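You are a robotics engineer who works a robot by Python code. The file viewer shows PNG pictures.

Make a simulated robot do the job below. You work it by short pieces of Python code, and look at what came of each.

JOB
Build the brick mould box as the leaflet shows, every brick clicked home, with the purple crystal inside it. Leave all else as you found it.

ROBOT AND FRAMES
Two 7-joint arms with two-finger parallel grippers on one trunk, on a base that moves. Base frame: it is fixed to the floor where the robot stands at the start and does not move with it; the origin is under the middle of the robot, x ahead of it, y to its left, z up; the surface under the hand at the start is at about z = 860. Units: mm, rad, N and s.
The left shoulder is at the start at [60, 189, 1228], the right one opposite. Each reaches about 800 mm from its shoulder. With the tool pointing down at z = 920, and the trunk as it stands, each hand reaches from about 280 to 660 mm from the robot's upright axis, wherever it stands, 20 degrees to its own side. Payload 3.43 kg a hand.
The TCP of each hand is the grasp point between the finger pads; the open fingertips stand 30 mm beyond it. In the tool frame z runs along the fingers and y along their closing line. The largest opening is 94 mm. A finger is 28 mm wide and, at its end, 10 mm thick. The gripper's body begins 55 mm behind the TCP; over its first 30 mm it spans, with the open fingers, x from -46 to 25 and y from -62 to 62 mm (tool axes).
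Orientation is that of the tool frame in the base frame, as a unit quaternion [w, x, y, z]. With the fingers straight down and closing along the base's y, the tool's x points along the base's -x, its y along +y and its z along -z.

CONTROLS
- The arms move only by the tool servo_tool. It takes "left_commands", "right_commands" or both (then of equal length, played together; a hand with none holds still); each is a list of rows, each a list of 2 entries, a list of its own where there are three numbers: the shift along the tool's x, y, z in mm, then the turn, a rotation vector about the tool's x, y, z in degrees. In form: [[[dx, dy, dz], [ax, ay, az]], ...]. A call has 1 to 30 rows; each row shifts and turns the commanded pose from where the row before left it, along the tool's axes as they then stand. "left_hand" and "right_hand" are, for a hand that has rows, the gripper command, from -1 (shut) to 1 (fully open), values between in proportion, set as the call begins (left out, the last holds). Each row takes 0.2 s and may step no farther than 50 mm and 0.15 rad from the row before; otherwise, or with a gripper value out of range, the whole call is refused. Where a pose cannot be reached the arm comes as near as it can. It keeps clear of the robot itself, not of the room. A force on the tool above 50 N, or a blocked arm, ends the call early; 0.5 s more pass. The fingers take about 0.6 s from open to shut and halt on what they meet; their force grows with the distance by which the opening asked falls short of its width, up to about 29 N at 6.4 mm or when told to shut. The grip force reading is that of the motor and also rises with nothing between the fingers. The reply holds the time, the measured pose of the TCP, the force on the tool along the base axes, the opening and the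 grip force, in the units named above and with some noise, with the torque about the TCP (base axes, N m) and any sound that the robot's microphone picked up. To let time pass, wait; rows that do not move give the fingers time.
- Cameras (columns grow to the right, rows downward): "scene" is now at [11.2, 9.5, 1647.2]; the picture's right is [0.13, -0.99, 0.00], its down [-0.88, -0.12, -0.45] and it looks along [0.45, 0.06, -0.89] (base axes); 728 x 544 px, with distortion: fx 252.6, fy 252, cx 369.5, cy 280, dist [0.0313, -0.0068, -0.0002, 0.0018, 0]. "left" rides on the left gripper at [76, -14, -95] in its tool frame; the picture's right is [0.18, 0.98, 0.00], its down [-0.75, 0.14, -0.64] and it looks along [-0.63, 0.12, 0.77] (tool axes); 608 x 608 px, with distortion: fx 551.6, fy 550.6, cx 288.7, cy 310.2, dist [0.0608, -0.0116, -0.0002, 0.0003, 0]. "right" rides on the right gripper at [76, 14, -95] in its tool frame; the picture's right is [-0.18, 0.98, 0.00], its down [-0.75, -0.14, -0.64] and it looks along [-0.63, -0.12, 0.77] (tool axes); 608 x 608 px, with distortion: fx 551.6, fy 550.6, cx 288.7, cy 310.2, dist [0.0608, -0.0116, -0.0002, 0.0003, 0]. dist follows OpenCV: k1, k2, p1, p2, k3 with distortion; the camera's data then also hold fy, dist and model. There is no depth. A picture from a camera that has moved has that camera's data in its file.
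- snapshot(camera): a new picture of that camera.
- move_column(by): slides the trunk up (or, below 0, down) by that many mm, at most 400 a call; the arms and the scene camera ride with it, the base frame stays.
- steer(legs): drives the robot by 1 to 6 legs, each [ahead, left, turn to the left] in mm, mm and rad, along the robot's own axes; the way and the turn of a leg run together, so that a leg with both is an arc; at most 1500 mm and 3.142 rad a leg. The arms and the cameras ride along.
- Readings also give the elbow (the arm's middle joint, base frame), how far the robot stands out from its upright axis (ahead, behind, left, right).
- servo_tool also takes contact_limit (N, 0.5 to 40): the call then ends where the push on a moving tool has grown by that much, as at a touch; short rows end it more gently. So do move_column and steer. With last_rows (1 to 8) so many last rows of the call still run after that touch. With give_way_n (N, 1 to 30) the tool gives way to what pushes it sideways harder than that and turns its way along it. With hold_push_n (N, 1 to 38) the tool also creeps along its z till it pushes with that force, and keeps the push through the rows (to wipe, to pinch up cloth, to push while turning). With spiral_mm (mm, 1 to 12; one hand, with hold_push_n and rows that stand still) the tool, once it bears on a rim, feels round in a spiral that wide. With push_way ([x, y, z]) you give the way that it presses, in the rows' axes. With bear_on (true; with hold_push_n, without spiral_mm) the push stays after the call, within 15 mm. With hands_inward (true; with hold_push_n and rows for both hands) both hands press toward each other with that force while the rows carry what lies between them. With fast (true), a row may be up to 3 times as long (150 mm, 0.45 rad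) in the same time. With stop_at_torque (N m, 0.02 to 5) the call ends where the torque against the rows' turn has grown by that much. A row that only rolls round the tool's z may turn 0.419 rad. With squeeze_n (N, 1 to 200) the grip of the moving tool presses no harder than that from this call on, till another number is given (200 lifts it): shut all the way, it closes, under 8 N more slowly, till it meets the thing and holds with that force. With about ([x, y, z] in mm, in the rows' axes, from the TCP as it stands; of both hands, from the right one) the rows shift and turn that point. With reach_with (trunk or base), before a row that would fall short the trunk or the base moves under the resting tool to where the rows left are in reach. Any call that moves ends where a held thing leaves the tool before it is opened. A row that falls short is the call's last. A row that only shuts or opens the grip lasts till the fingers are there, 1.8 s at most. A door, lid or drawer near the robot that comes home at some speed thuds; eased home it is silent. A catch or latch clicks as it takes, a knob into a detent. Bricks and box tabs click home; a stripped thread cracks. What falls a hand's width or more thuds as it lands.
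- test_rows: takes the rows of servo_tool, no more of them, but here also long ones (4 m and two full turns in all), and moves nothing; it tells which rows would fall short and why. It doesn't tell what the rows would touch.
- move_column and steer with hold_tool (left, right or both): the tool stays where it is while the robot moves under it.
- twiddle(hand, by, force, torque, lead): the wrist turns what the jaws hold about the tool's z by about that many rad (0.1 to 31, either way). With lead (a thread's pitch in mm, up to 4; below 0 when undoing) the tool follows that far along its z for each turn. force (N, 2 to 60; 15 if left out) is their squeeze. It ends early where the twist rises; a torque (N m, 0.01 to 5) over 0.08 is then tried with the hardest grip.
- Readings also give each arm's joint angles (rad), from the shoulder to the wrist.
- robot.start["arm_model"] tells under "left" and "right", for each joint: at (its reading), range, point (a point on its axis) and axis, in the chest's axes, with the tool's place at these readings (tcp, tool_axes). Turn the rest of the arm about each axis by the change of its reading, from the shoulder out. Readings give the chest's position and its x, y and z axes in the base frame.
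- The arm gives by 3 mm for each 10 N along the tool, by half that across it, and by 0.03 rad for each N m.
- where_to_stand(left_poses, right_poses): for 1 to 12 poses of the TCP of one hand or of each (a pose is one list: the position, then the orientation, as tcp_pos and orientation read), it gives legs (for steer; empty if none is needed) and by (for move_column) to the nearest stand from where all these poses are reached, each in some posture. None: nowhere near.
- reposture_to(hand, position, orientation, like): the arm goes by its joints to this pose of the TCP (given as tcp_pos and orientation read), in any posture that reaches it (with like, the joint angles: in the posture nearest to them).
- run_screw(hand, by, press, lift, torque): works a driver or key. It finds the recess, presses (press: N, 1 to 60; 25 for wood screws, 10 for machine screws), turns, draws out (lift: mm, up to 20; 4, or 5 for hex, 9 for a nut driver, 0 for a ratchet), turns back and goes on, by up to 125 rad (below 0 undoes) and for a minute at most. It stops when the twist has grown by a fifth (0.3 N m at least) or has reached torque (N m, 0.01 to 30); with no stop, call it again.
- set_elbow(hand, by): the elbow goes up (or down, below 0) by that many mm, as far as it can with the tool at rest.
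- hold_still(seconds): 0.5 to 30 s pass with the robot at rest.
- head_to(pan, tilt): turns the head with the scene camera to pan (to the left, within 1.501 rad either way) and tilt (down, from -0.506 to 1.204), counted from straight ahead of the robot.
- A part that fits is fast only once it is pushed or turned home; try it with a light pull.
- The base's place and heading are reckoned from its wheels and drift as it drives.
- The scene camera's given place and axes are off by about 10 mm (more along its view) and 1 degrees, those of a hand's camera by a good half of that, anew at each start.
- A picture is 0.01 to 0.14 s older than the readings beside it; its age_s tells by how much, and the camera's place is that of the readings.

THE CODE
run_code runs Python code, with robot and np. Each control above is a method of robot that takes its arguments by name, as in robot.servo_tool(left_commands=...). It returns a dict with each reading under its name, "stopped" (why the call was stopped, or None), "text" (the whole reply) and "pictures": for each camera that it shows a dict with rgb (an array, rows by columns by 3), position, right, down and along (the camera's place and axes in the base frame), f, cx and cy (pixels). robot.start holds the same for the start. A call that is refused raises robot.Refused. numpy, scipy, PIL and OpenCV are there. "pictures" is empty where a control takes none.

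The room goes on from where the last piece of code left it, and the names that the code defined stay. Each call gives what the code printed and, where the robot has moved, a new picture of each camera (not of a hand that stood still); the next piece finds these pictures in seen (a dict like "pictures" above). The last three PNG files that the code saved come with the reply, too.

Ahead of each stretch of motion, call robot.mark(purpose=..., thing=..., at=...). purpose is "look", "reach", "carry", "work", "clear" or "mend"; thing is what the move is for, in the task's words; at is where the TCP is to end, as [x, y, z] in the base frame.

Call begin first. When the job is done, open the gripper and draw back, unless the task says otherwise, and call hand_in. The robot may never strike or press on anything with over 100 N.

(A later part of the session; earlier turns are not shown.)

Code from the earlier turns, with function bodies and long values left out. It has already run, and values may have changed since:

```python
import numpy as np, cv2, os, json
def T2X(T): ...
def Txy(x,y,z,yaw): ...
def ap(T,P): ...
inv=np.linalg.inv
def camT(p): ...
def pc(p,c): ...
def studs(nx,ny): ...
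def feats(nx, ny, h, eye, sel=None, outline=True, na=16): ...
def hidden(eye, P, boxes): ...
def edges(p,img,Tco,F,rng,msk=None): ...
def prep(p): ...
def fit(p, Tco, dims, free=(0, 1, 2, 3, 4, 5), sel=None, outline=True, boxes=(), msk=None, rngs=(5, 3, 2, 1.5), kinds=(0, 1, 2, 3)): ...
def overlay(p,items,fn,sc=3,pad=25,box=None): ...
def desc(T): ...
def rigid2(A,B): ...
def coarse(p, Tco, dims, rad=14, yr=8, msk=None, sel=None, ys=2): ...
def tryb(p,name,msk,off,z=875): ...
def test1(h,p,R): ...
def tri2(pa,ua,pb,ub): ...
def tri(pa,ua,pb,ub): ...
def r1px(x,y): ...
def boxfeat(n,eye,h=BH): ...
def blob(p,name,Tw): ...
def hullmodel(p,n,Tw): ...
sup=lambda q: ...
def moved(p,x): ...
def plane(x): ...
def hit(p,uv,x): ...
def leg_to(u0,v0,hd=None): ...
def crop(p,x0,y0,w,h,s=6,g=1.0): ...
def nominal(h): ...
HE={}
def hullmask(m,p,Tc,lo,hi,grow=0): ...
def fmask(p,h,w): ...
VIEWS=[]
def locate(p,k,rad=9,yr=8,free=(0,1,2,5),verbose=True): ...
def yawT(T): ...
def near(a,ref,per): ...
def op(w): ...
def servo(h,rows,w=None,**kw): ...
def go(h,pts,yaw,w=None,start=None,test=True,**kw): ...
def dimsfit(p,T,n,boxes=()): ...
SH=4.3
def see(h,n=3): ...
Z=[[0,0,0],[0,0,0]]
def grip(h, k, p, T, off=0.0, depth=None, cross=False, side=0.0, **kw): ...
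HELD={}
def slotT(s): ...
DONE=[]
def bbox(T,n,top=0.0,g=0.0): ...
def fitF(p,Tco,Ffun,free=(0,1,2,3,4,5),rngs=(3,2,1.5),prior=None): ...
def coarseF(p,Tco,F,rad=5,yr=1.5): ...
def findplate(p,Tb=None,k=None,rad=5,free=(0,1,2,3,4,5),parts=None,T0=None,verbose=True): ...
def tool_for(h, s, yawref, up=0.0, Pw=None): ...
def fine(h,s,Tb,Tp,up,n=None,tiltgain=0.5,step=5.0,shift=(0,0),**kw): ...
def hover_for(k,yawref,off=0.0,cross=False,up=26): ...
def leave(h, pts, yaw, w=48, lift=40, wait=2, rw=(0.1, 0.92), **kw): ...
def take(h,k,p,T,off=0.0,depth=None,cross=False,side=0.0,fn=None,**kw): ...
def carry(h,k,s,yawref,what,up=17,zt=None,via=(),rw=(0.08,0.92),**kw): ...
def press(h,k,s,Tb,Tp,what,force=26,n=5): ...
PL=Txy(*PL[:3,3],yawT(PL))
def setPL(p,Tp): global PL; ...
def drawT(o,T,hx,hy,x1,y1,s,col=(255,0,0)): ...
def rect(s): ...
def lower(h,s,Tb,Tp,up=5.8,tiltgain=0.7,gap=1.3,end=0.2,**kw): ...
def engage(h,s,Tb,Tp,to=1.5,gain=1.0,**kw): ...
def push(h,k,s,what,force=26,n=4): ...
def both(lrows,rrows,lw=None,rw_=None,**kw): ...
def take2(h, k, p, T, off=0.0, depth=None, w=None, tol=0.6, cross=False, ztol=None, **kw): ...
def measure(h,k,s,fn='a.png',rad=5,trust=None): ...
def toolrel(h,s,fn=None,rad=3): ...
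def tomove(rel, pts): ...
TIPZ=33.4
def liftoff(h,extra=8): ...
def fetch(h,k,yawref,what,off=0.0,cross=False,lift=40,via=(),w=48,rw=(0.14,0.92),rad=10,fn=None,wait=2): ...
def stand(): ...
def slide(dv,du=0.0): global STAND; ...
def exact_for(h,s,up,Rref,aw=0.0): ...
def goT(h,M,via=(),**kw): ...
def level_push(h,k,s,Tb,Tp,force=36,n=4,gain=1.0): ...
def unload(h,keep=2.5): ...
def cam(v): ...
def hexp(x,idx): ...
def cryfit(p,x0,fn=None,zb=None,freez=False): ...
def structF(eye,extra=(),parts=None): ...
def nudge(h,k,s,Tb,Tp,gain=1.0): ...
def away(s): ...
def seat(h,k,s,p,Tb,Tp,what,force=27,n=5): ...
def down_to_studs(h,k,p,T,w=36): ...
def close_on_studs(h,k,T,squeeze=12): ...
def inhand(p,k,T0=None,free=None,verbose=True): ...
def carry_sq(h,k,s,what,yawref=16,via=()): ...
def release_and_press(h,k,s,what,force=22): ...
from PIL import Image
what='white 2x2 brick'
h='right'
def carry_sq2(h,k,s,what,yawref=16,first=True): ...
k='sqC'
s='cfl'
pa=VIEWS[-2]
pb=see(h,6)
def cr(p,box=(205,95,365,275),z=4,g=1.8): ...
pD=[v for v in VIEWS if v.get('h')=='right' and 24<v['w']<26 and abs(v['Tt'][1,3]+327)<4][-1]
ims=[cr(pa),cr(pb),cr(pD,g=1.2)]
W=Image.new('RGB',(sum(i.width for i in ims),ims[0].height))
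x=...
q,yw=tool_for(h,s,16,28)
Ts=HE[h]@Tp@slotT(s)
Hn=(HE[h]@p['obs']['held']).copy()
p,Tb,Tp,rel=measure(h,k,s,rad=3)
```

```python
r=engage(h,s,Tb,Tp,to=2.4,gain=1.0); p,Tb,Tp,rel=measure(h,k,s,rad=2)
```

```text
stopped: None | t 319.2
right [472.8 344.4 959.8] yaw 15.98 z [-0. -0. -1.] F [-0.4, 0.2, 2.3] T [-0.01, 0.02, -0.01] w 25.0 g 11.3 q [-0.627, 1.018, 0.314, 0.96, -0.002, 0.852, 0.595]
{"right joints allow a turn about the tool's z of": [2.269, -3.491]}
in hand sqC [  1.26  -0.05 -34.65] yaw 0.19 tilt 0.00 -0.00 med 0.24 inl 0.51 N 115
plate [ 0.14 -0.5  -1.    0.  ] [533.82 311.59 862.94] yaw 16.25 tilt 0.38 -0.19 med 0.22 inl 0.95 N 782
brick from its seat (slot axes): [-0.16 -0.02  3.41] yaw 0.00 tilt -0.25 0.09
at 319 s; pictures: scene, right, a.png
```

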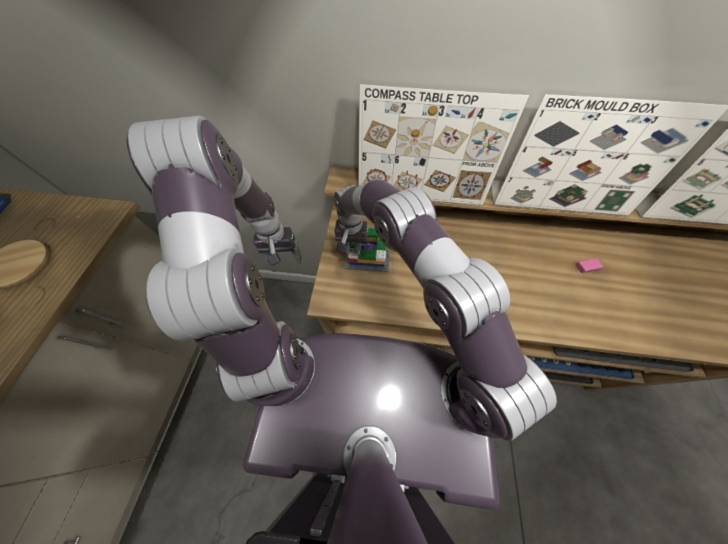

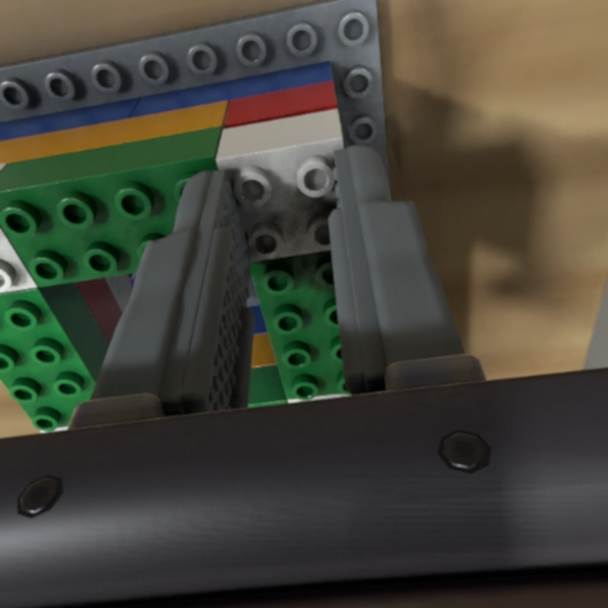

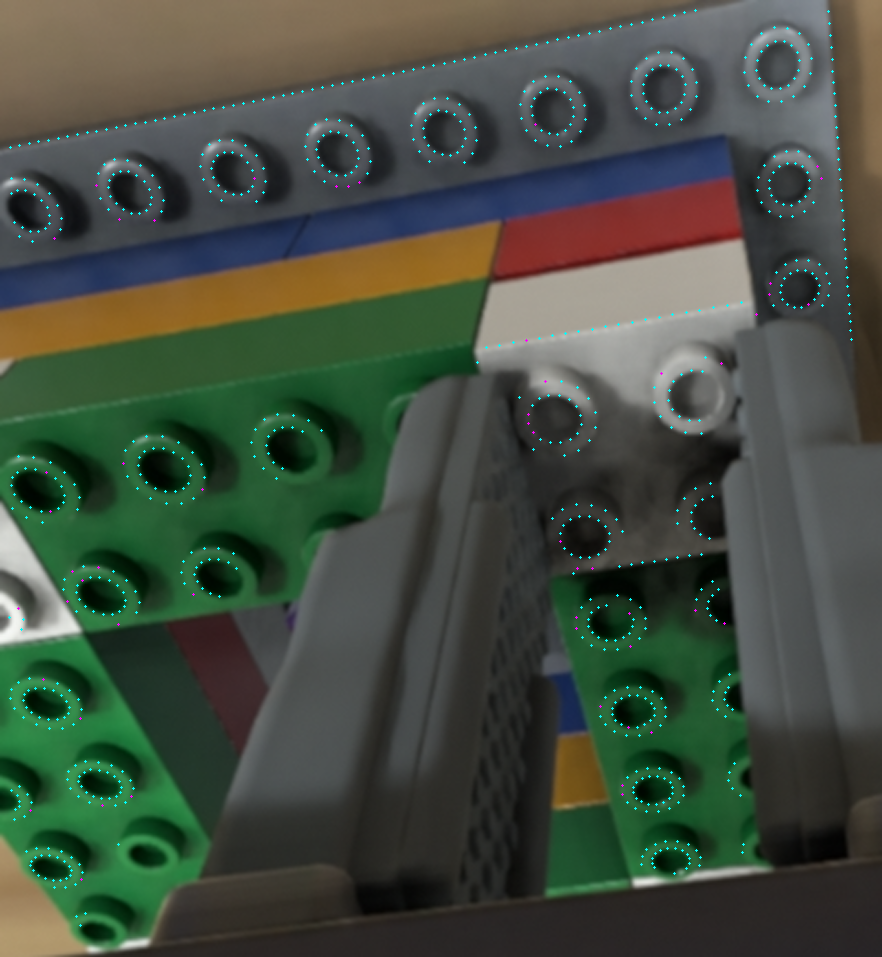

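```python
ok=release_and_press(h,k,s,what); print(ok)
```

```text
stopped: None | t 320.8
right [473.7 344.5 966.5] yaw 15.98 z [-0. -0. -1.] F [-0.7, 0.5, -0.1] T [0.01, 0.01, 0.03] w 30.9 g 0.1 q [-0.625, 0.998, 0.314, 0.972, -0.002, 0.86, 0.595]
{"right joints allow a turn about the tool's z of": [2.269, -3.491]}
in hand sqC [  1.44   0.72 -41.47] yaw 0.26 tilt 0.00 -0.00 med 0.25 inl 0.74 N 172
plate [0.16 0.5  0.   0.  ] [534.52 312.65 862.6 ] yaw 16.27 tilt 0.47 -0.09 med 0.20 inl 0.95 N 839
free brick from its seat [-0.7   0.18  4.5 ] yaw -0.02 tilt -0.22 0.01
tool [-2.31 -0.54 45.96]
CHECK
False
at 321 s; pictures: scene, right, b.png
```

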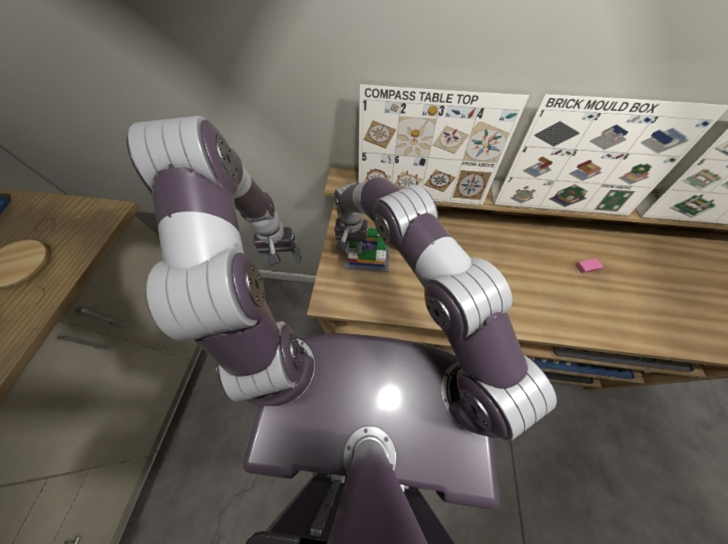

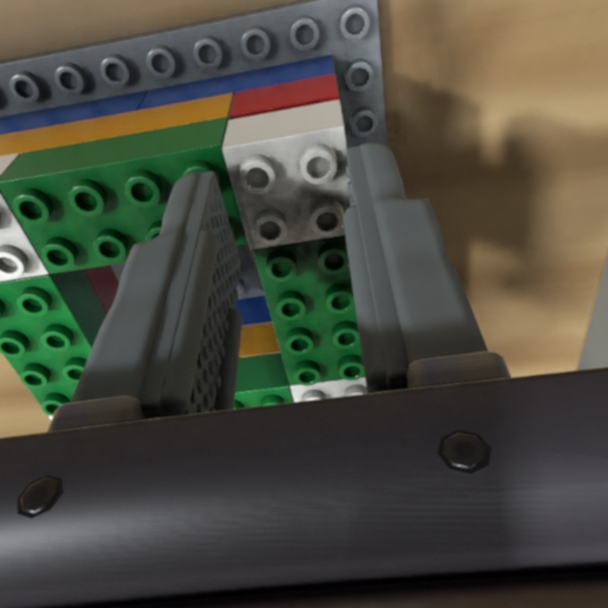

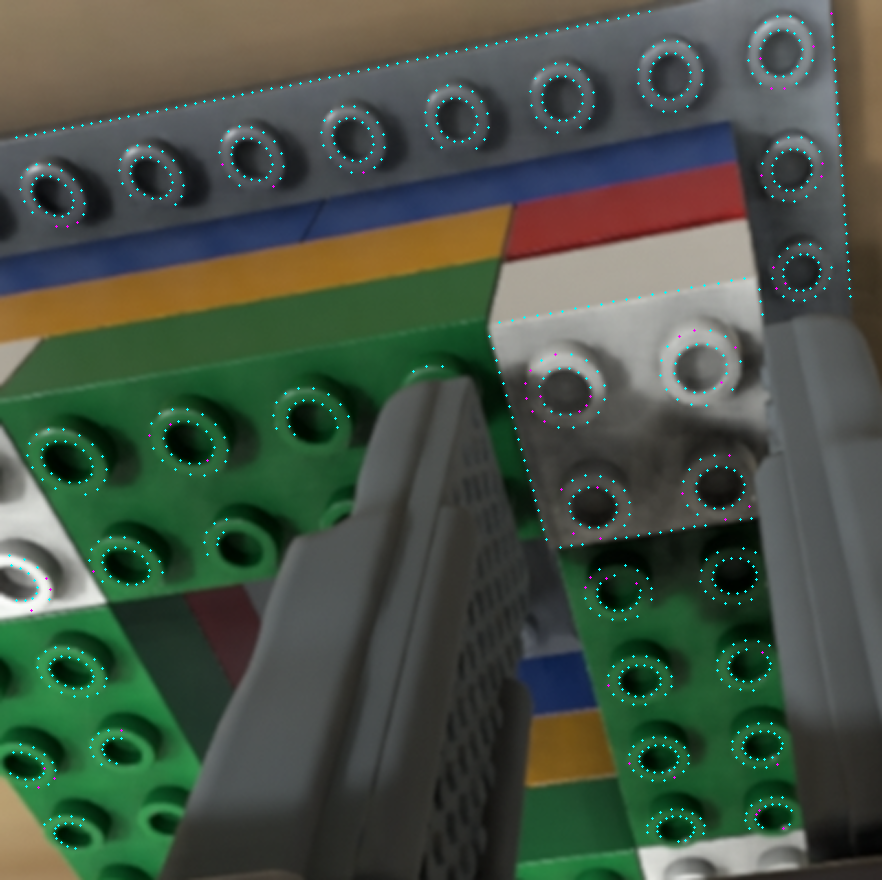

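```python
p=see(h,4); H0=HELD[h].copy(); H0[2,3]+=7; Tb,ib=inhand(p,k,H0); Tp,ip=findplate(p,Tb,k,rad=2)
tr=inv(HE[h]@Tp@slotT(s)); print(tr[:3,3])
robot.mark(purpose='work',thing=what,at=list((PL@slotT(s))[:3,3]+[0,0,TIPZ+SH]))
servo(h,[Z],w=6)
fw=tr[:3,:3]@np.array([1.,0,0]); c=np.r_[fw[:2],0]*0.5
servo(h,tomove(tr,[c+[0,0,tr[2,3]-1.5],c+[0,0,TIPZ+SH+2.5]]))
r=servo(h,[Z]*4,hold_push_n=22)
p,Tp,tr=toolrel(h,s,fn='a.png'); ok='click' in str(r.get('heard'))
print('SEATED' if ok else 'NOT SEATED', 'fingertips over the seat',round(tr[2,3]-TIPZ-SH,2))
if ok: DONE.append(s); setPL(p,Tp)
```

```text
in hand sqC [  1.44   0.72 -41.47] yaw 0.25 tilt 0.00 -0.00 med 0.25 inl 0.73 N 170
plate [0.16 0.5  0.   0.  ] [534.52 312.64 862.6 ] yaw 16.26 tilt 0.47 -0.09 med 0.21 inl 0.94 N 841
[-2.32 -0.54 45.96]
stopped: None | t 321.4
right [474.1 344.5 966.5] yaw 15.87 z [-0.01 -0.01 -1.  ] F [-0.9, 0.2, -0.8] T [0.05, 0.01, -0.01] w 6.2 g 0.0 q [-0.625, 1.0, 0.312, 0.97, -0.002, 0.864, 0.595]
{'left_mean force': [0.02, -0.2, 0.06], 'right_mean force': [-0.05, 0.03, 0.4], "right joints allow a turn about the tool's z of": [2.269, -3.491]}
stopped: None | t 322.2
right [473.8 346.5 961.1] yaw 15.87 z [-0.01 -0.01 -1.  ] F [-0.3, -0.6, 0.6] T [-0.01, 0.0, 0.02] w 6.2 g 0.1 q [-0.625, 1.023, 0.305, 0.951, -0.002, 0.866, 0.595]
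{"right joints allow a turn about the tool's z of": [2.269, -3.491]}
stopped: None | t 323.2
right [474.8 345.6 958.6] yaw 15.87 z [-0. -0. -1.] F [-3.4, -4.8, 22.8] T [-0.16, 0.17, -0.03] w 6.2 g 0.1 q [-0.623, 1.044, 0.3, 0.935, -0.002, 0.866, 0.593]
{'left_mean force': [-0.16, 0.13, -0.14], 'right_mean force': [-1.55, -2.47, 13.27], "right joints allow a turn about the tool's z of": [2.269, -3.491], 'heard': 'click'}
plate [ 0.11  0.   -1.    0.  ] [533.98 311.84 863.4 ] yaw 16.13 tilt 0.44 -0.32 med 0.24 inl 0.94 N 759
tool in slot frame [-0.2   0.33 37.51] yaw -0.26 tilt -0.29 0.11
SEATED fingertips over the seat -0.19
at 323 s; pictures: scene, right, a.png
```

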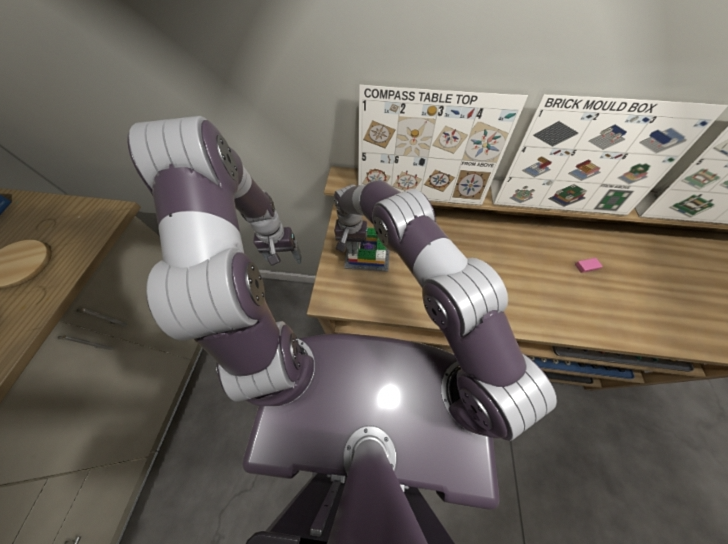

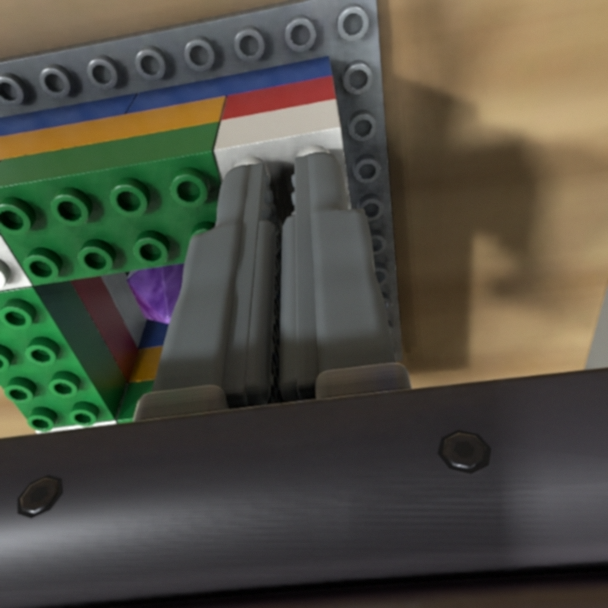

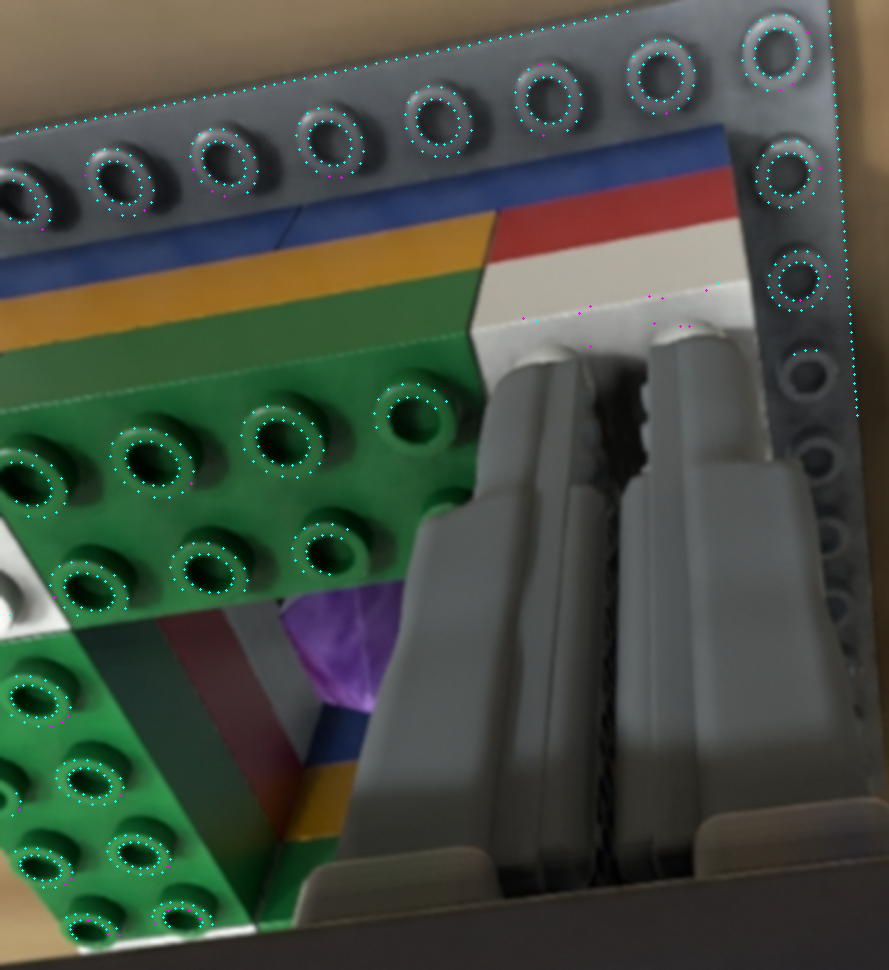

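```python
robot.mark(purpose='clear',thing='brick mould box',at=[390,-40,1060])
liftoff(h)
leave(h,[[468,298,1055]],18,w=94,lift=25,wait=0,rw=(0.1,0.9))
p=see(h,4); Image.fromarray(np.clip(p['rgb']*1.15,0,255).astype(np.uint8)).crop((60,0,560,400)).resize((1250,1000),Image.BICUBIC).save('a.png')
print(DONE,len(DONE))
```

```text
stopped: None | t 324.1
right [475.7 345.6 966. ] yaw 15.87 z [-0.   -0.01 -1.  ] F [0.3, -0.7, 0.4] T [0.0, -0.02, 0.01] w 6.2 g 0.1 q [-0.625, 1.012, 0.305, 0.956, -0.002, 0.871, 0.593]
{"right joints allow a turn about the tool's z of": [2.269, -3.491]}
stopped: None | t 325.3
right [ 465.8  297.7 1054.4] yaw 17.83 z [-0.    0.01 -1.  ] F [-0.1, 0.9, -0.8] T [0.01, -0.01, -0.02] w 93.5 g 0.0 q [-0.572, 0.667, 0.37, 1.225, 0.007, 0.876, 0.503]
{"right joints allow a turn about the tool's z of": [2.443, -3.491]}
['bl', 'br', 'wl', 'wr', 'fl', 'fr', 'rr', 'yb', 'rl', 'yf', 'gr', 'gf', 'gb', 'gl', 'cbl', 'cbr', 'cfr', 'cfl'] 18
at 325 s; pictures: scene, right, a.png
```

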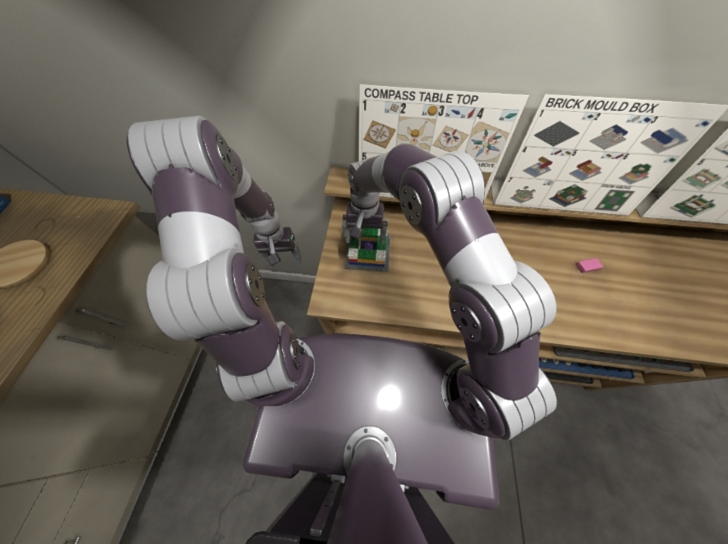

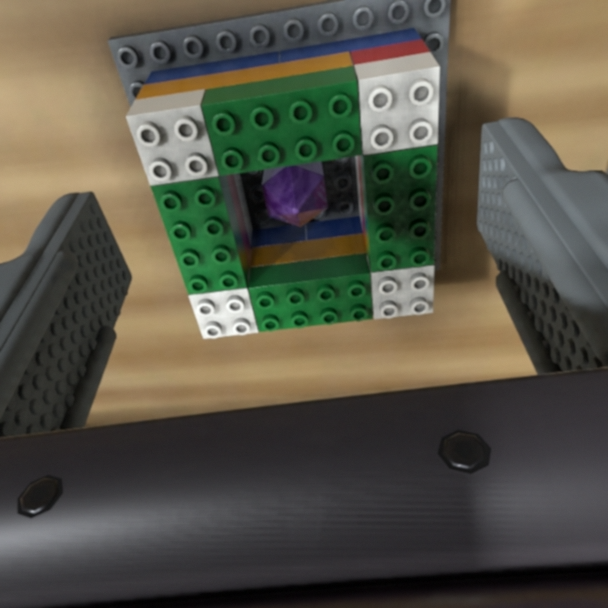

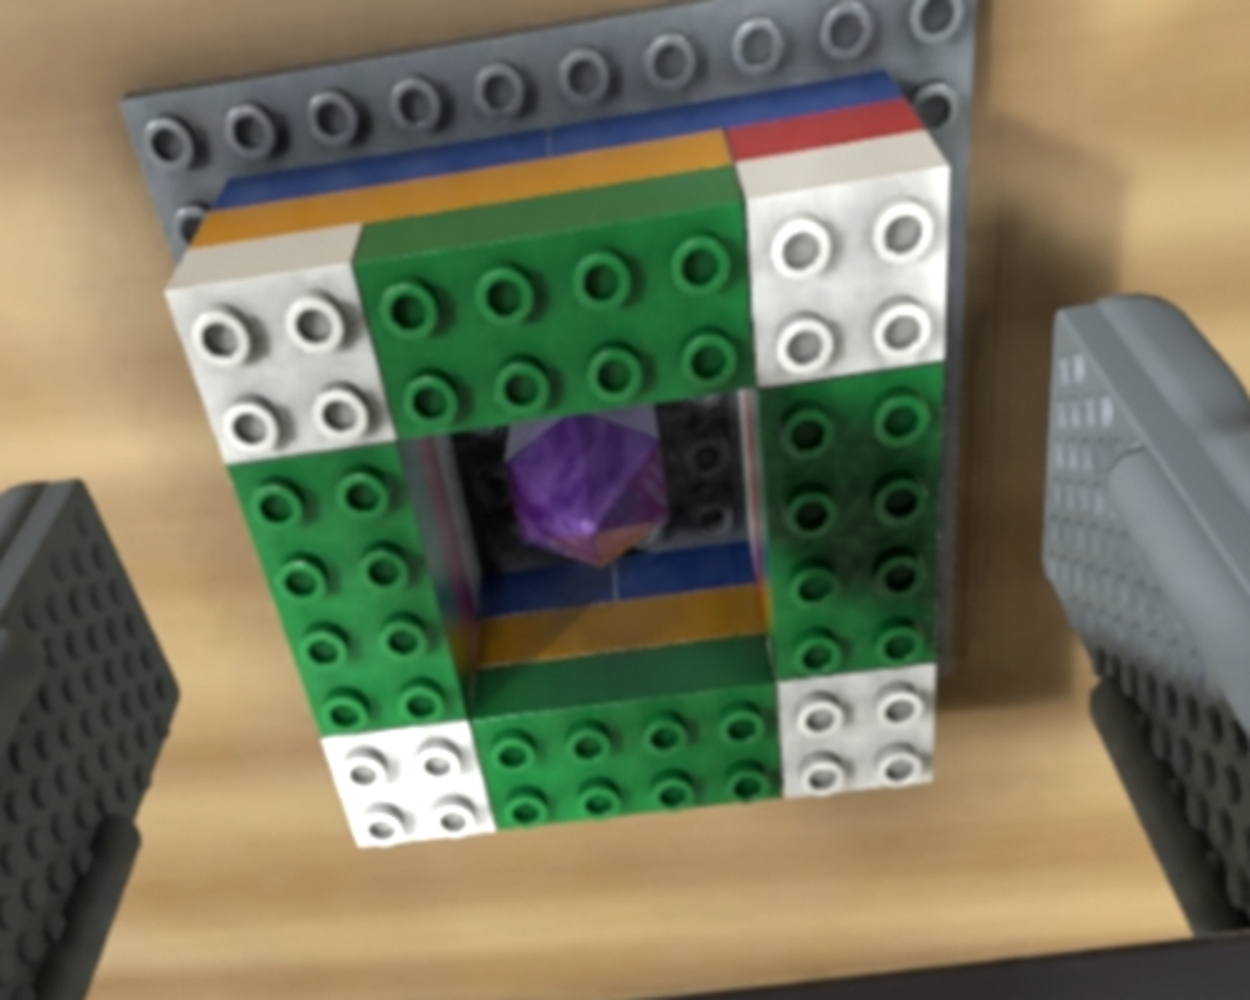

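```python
robot.mark(purpose='clear',thing='brick mould box',at=[440,-60,1050])
go(h,[[440,-60,1050]],10)
ps=[robot.snapshot(camera='scene')['pictures']['scene']['rgb'].astype(float) for _ in range(6)]
im=Image.fromarray(np.mean(ps,0).astype(np.uint8))
a=im.crop((490,90,690,220)).resize((1200,780),Image.LANCZOS); a.save('a.png')
b=im.crop((330,215,410,285)).resize((960,840),Image.LANCZOS); b.save('b.png')
```

```text
stopped: None | t 327.8
right [ 442.5  -61.9 1049.2] yaw 10.21 z [ 0.  0. -1.] F [-0.7, 0.4, -0.2] T [0.0, 0.01, 0.0] w 93.5 g 0.0 q [0.264, 0.101, 0.651, 1.915, 0.009, 0.468, -0.204]
{"right joints allow a turn about the tool's z of": [3.142, -2.793]}
at 328 s; pictures: scene, right, a.png, b.png
```

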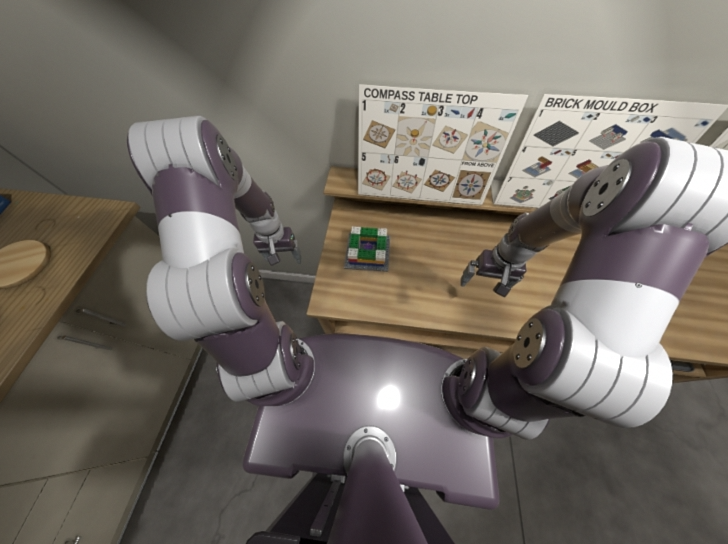

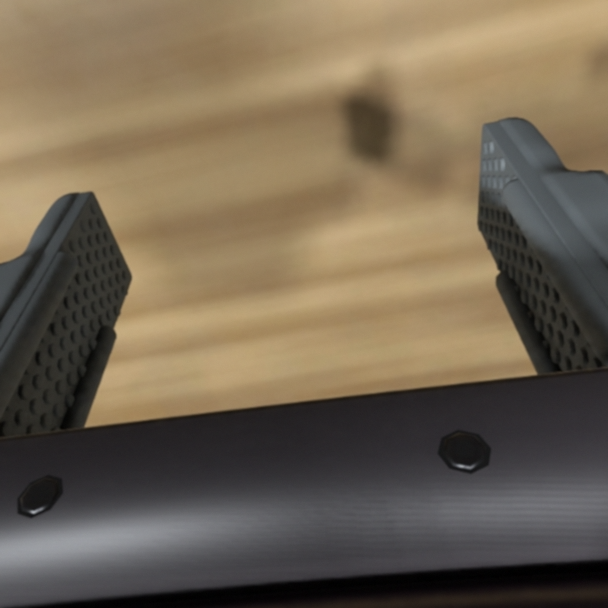

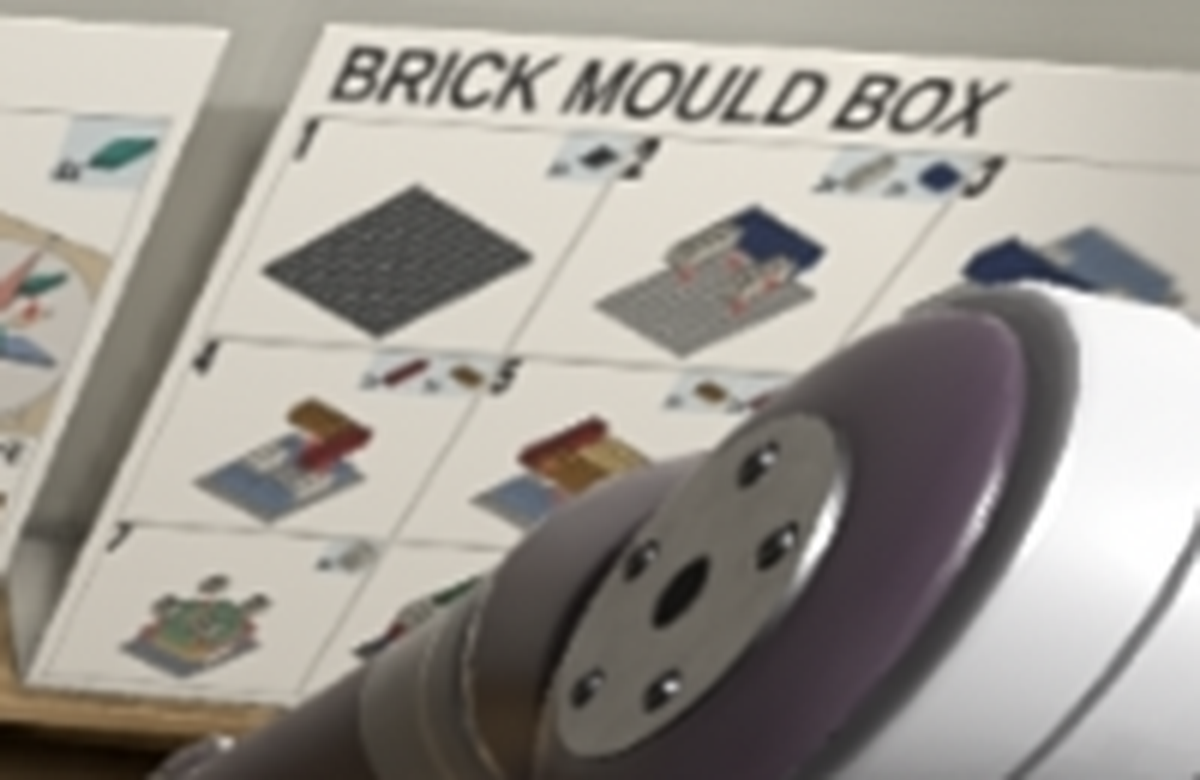

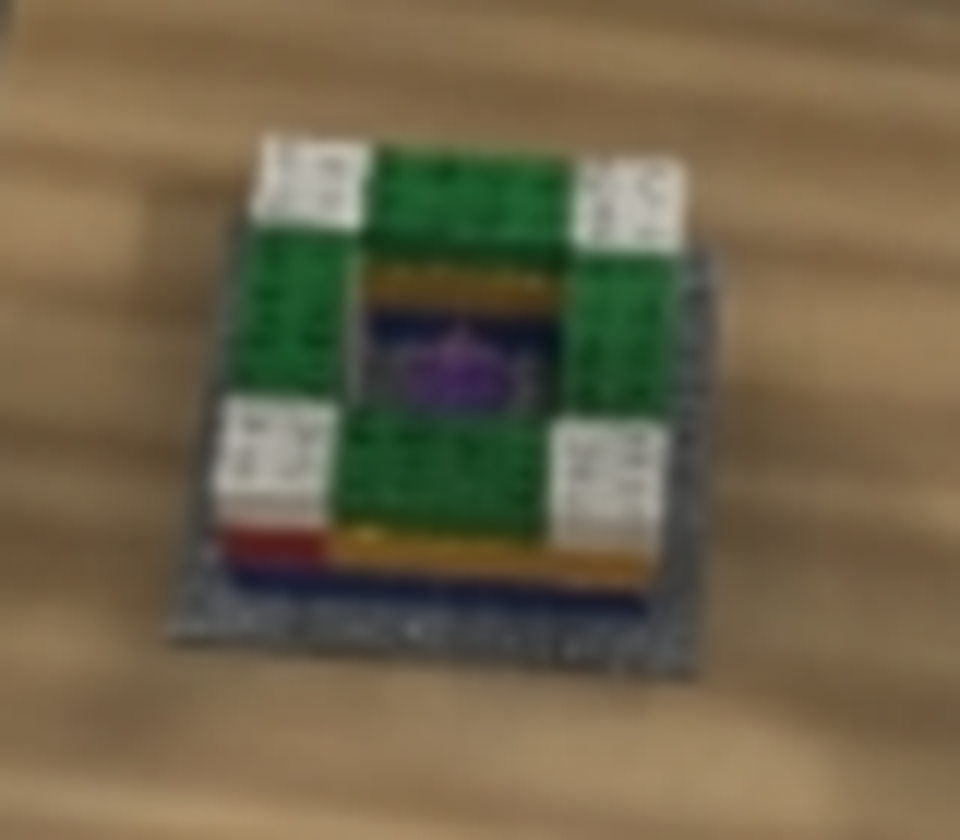

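Request:
hand_in()

```text
Handed in.
```

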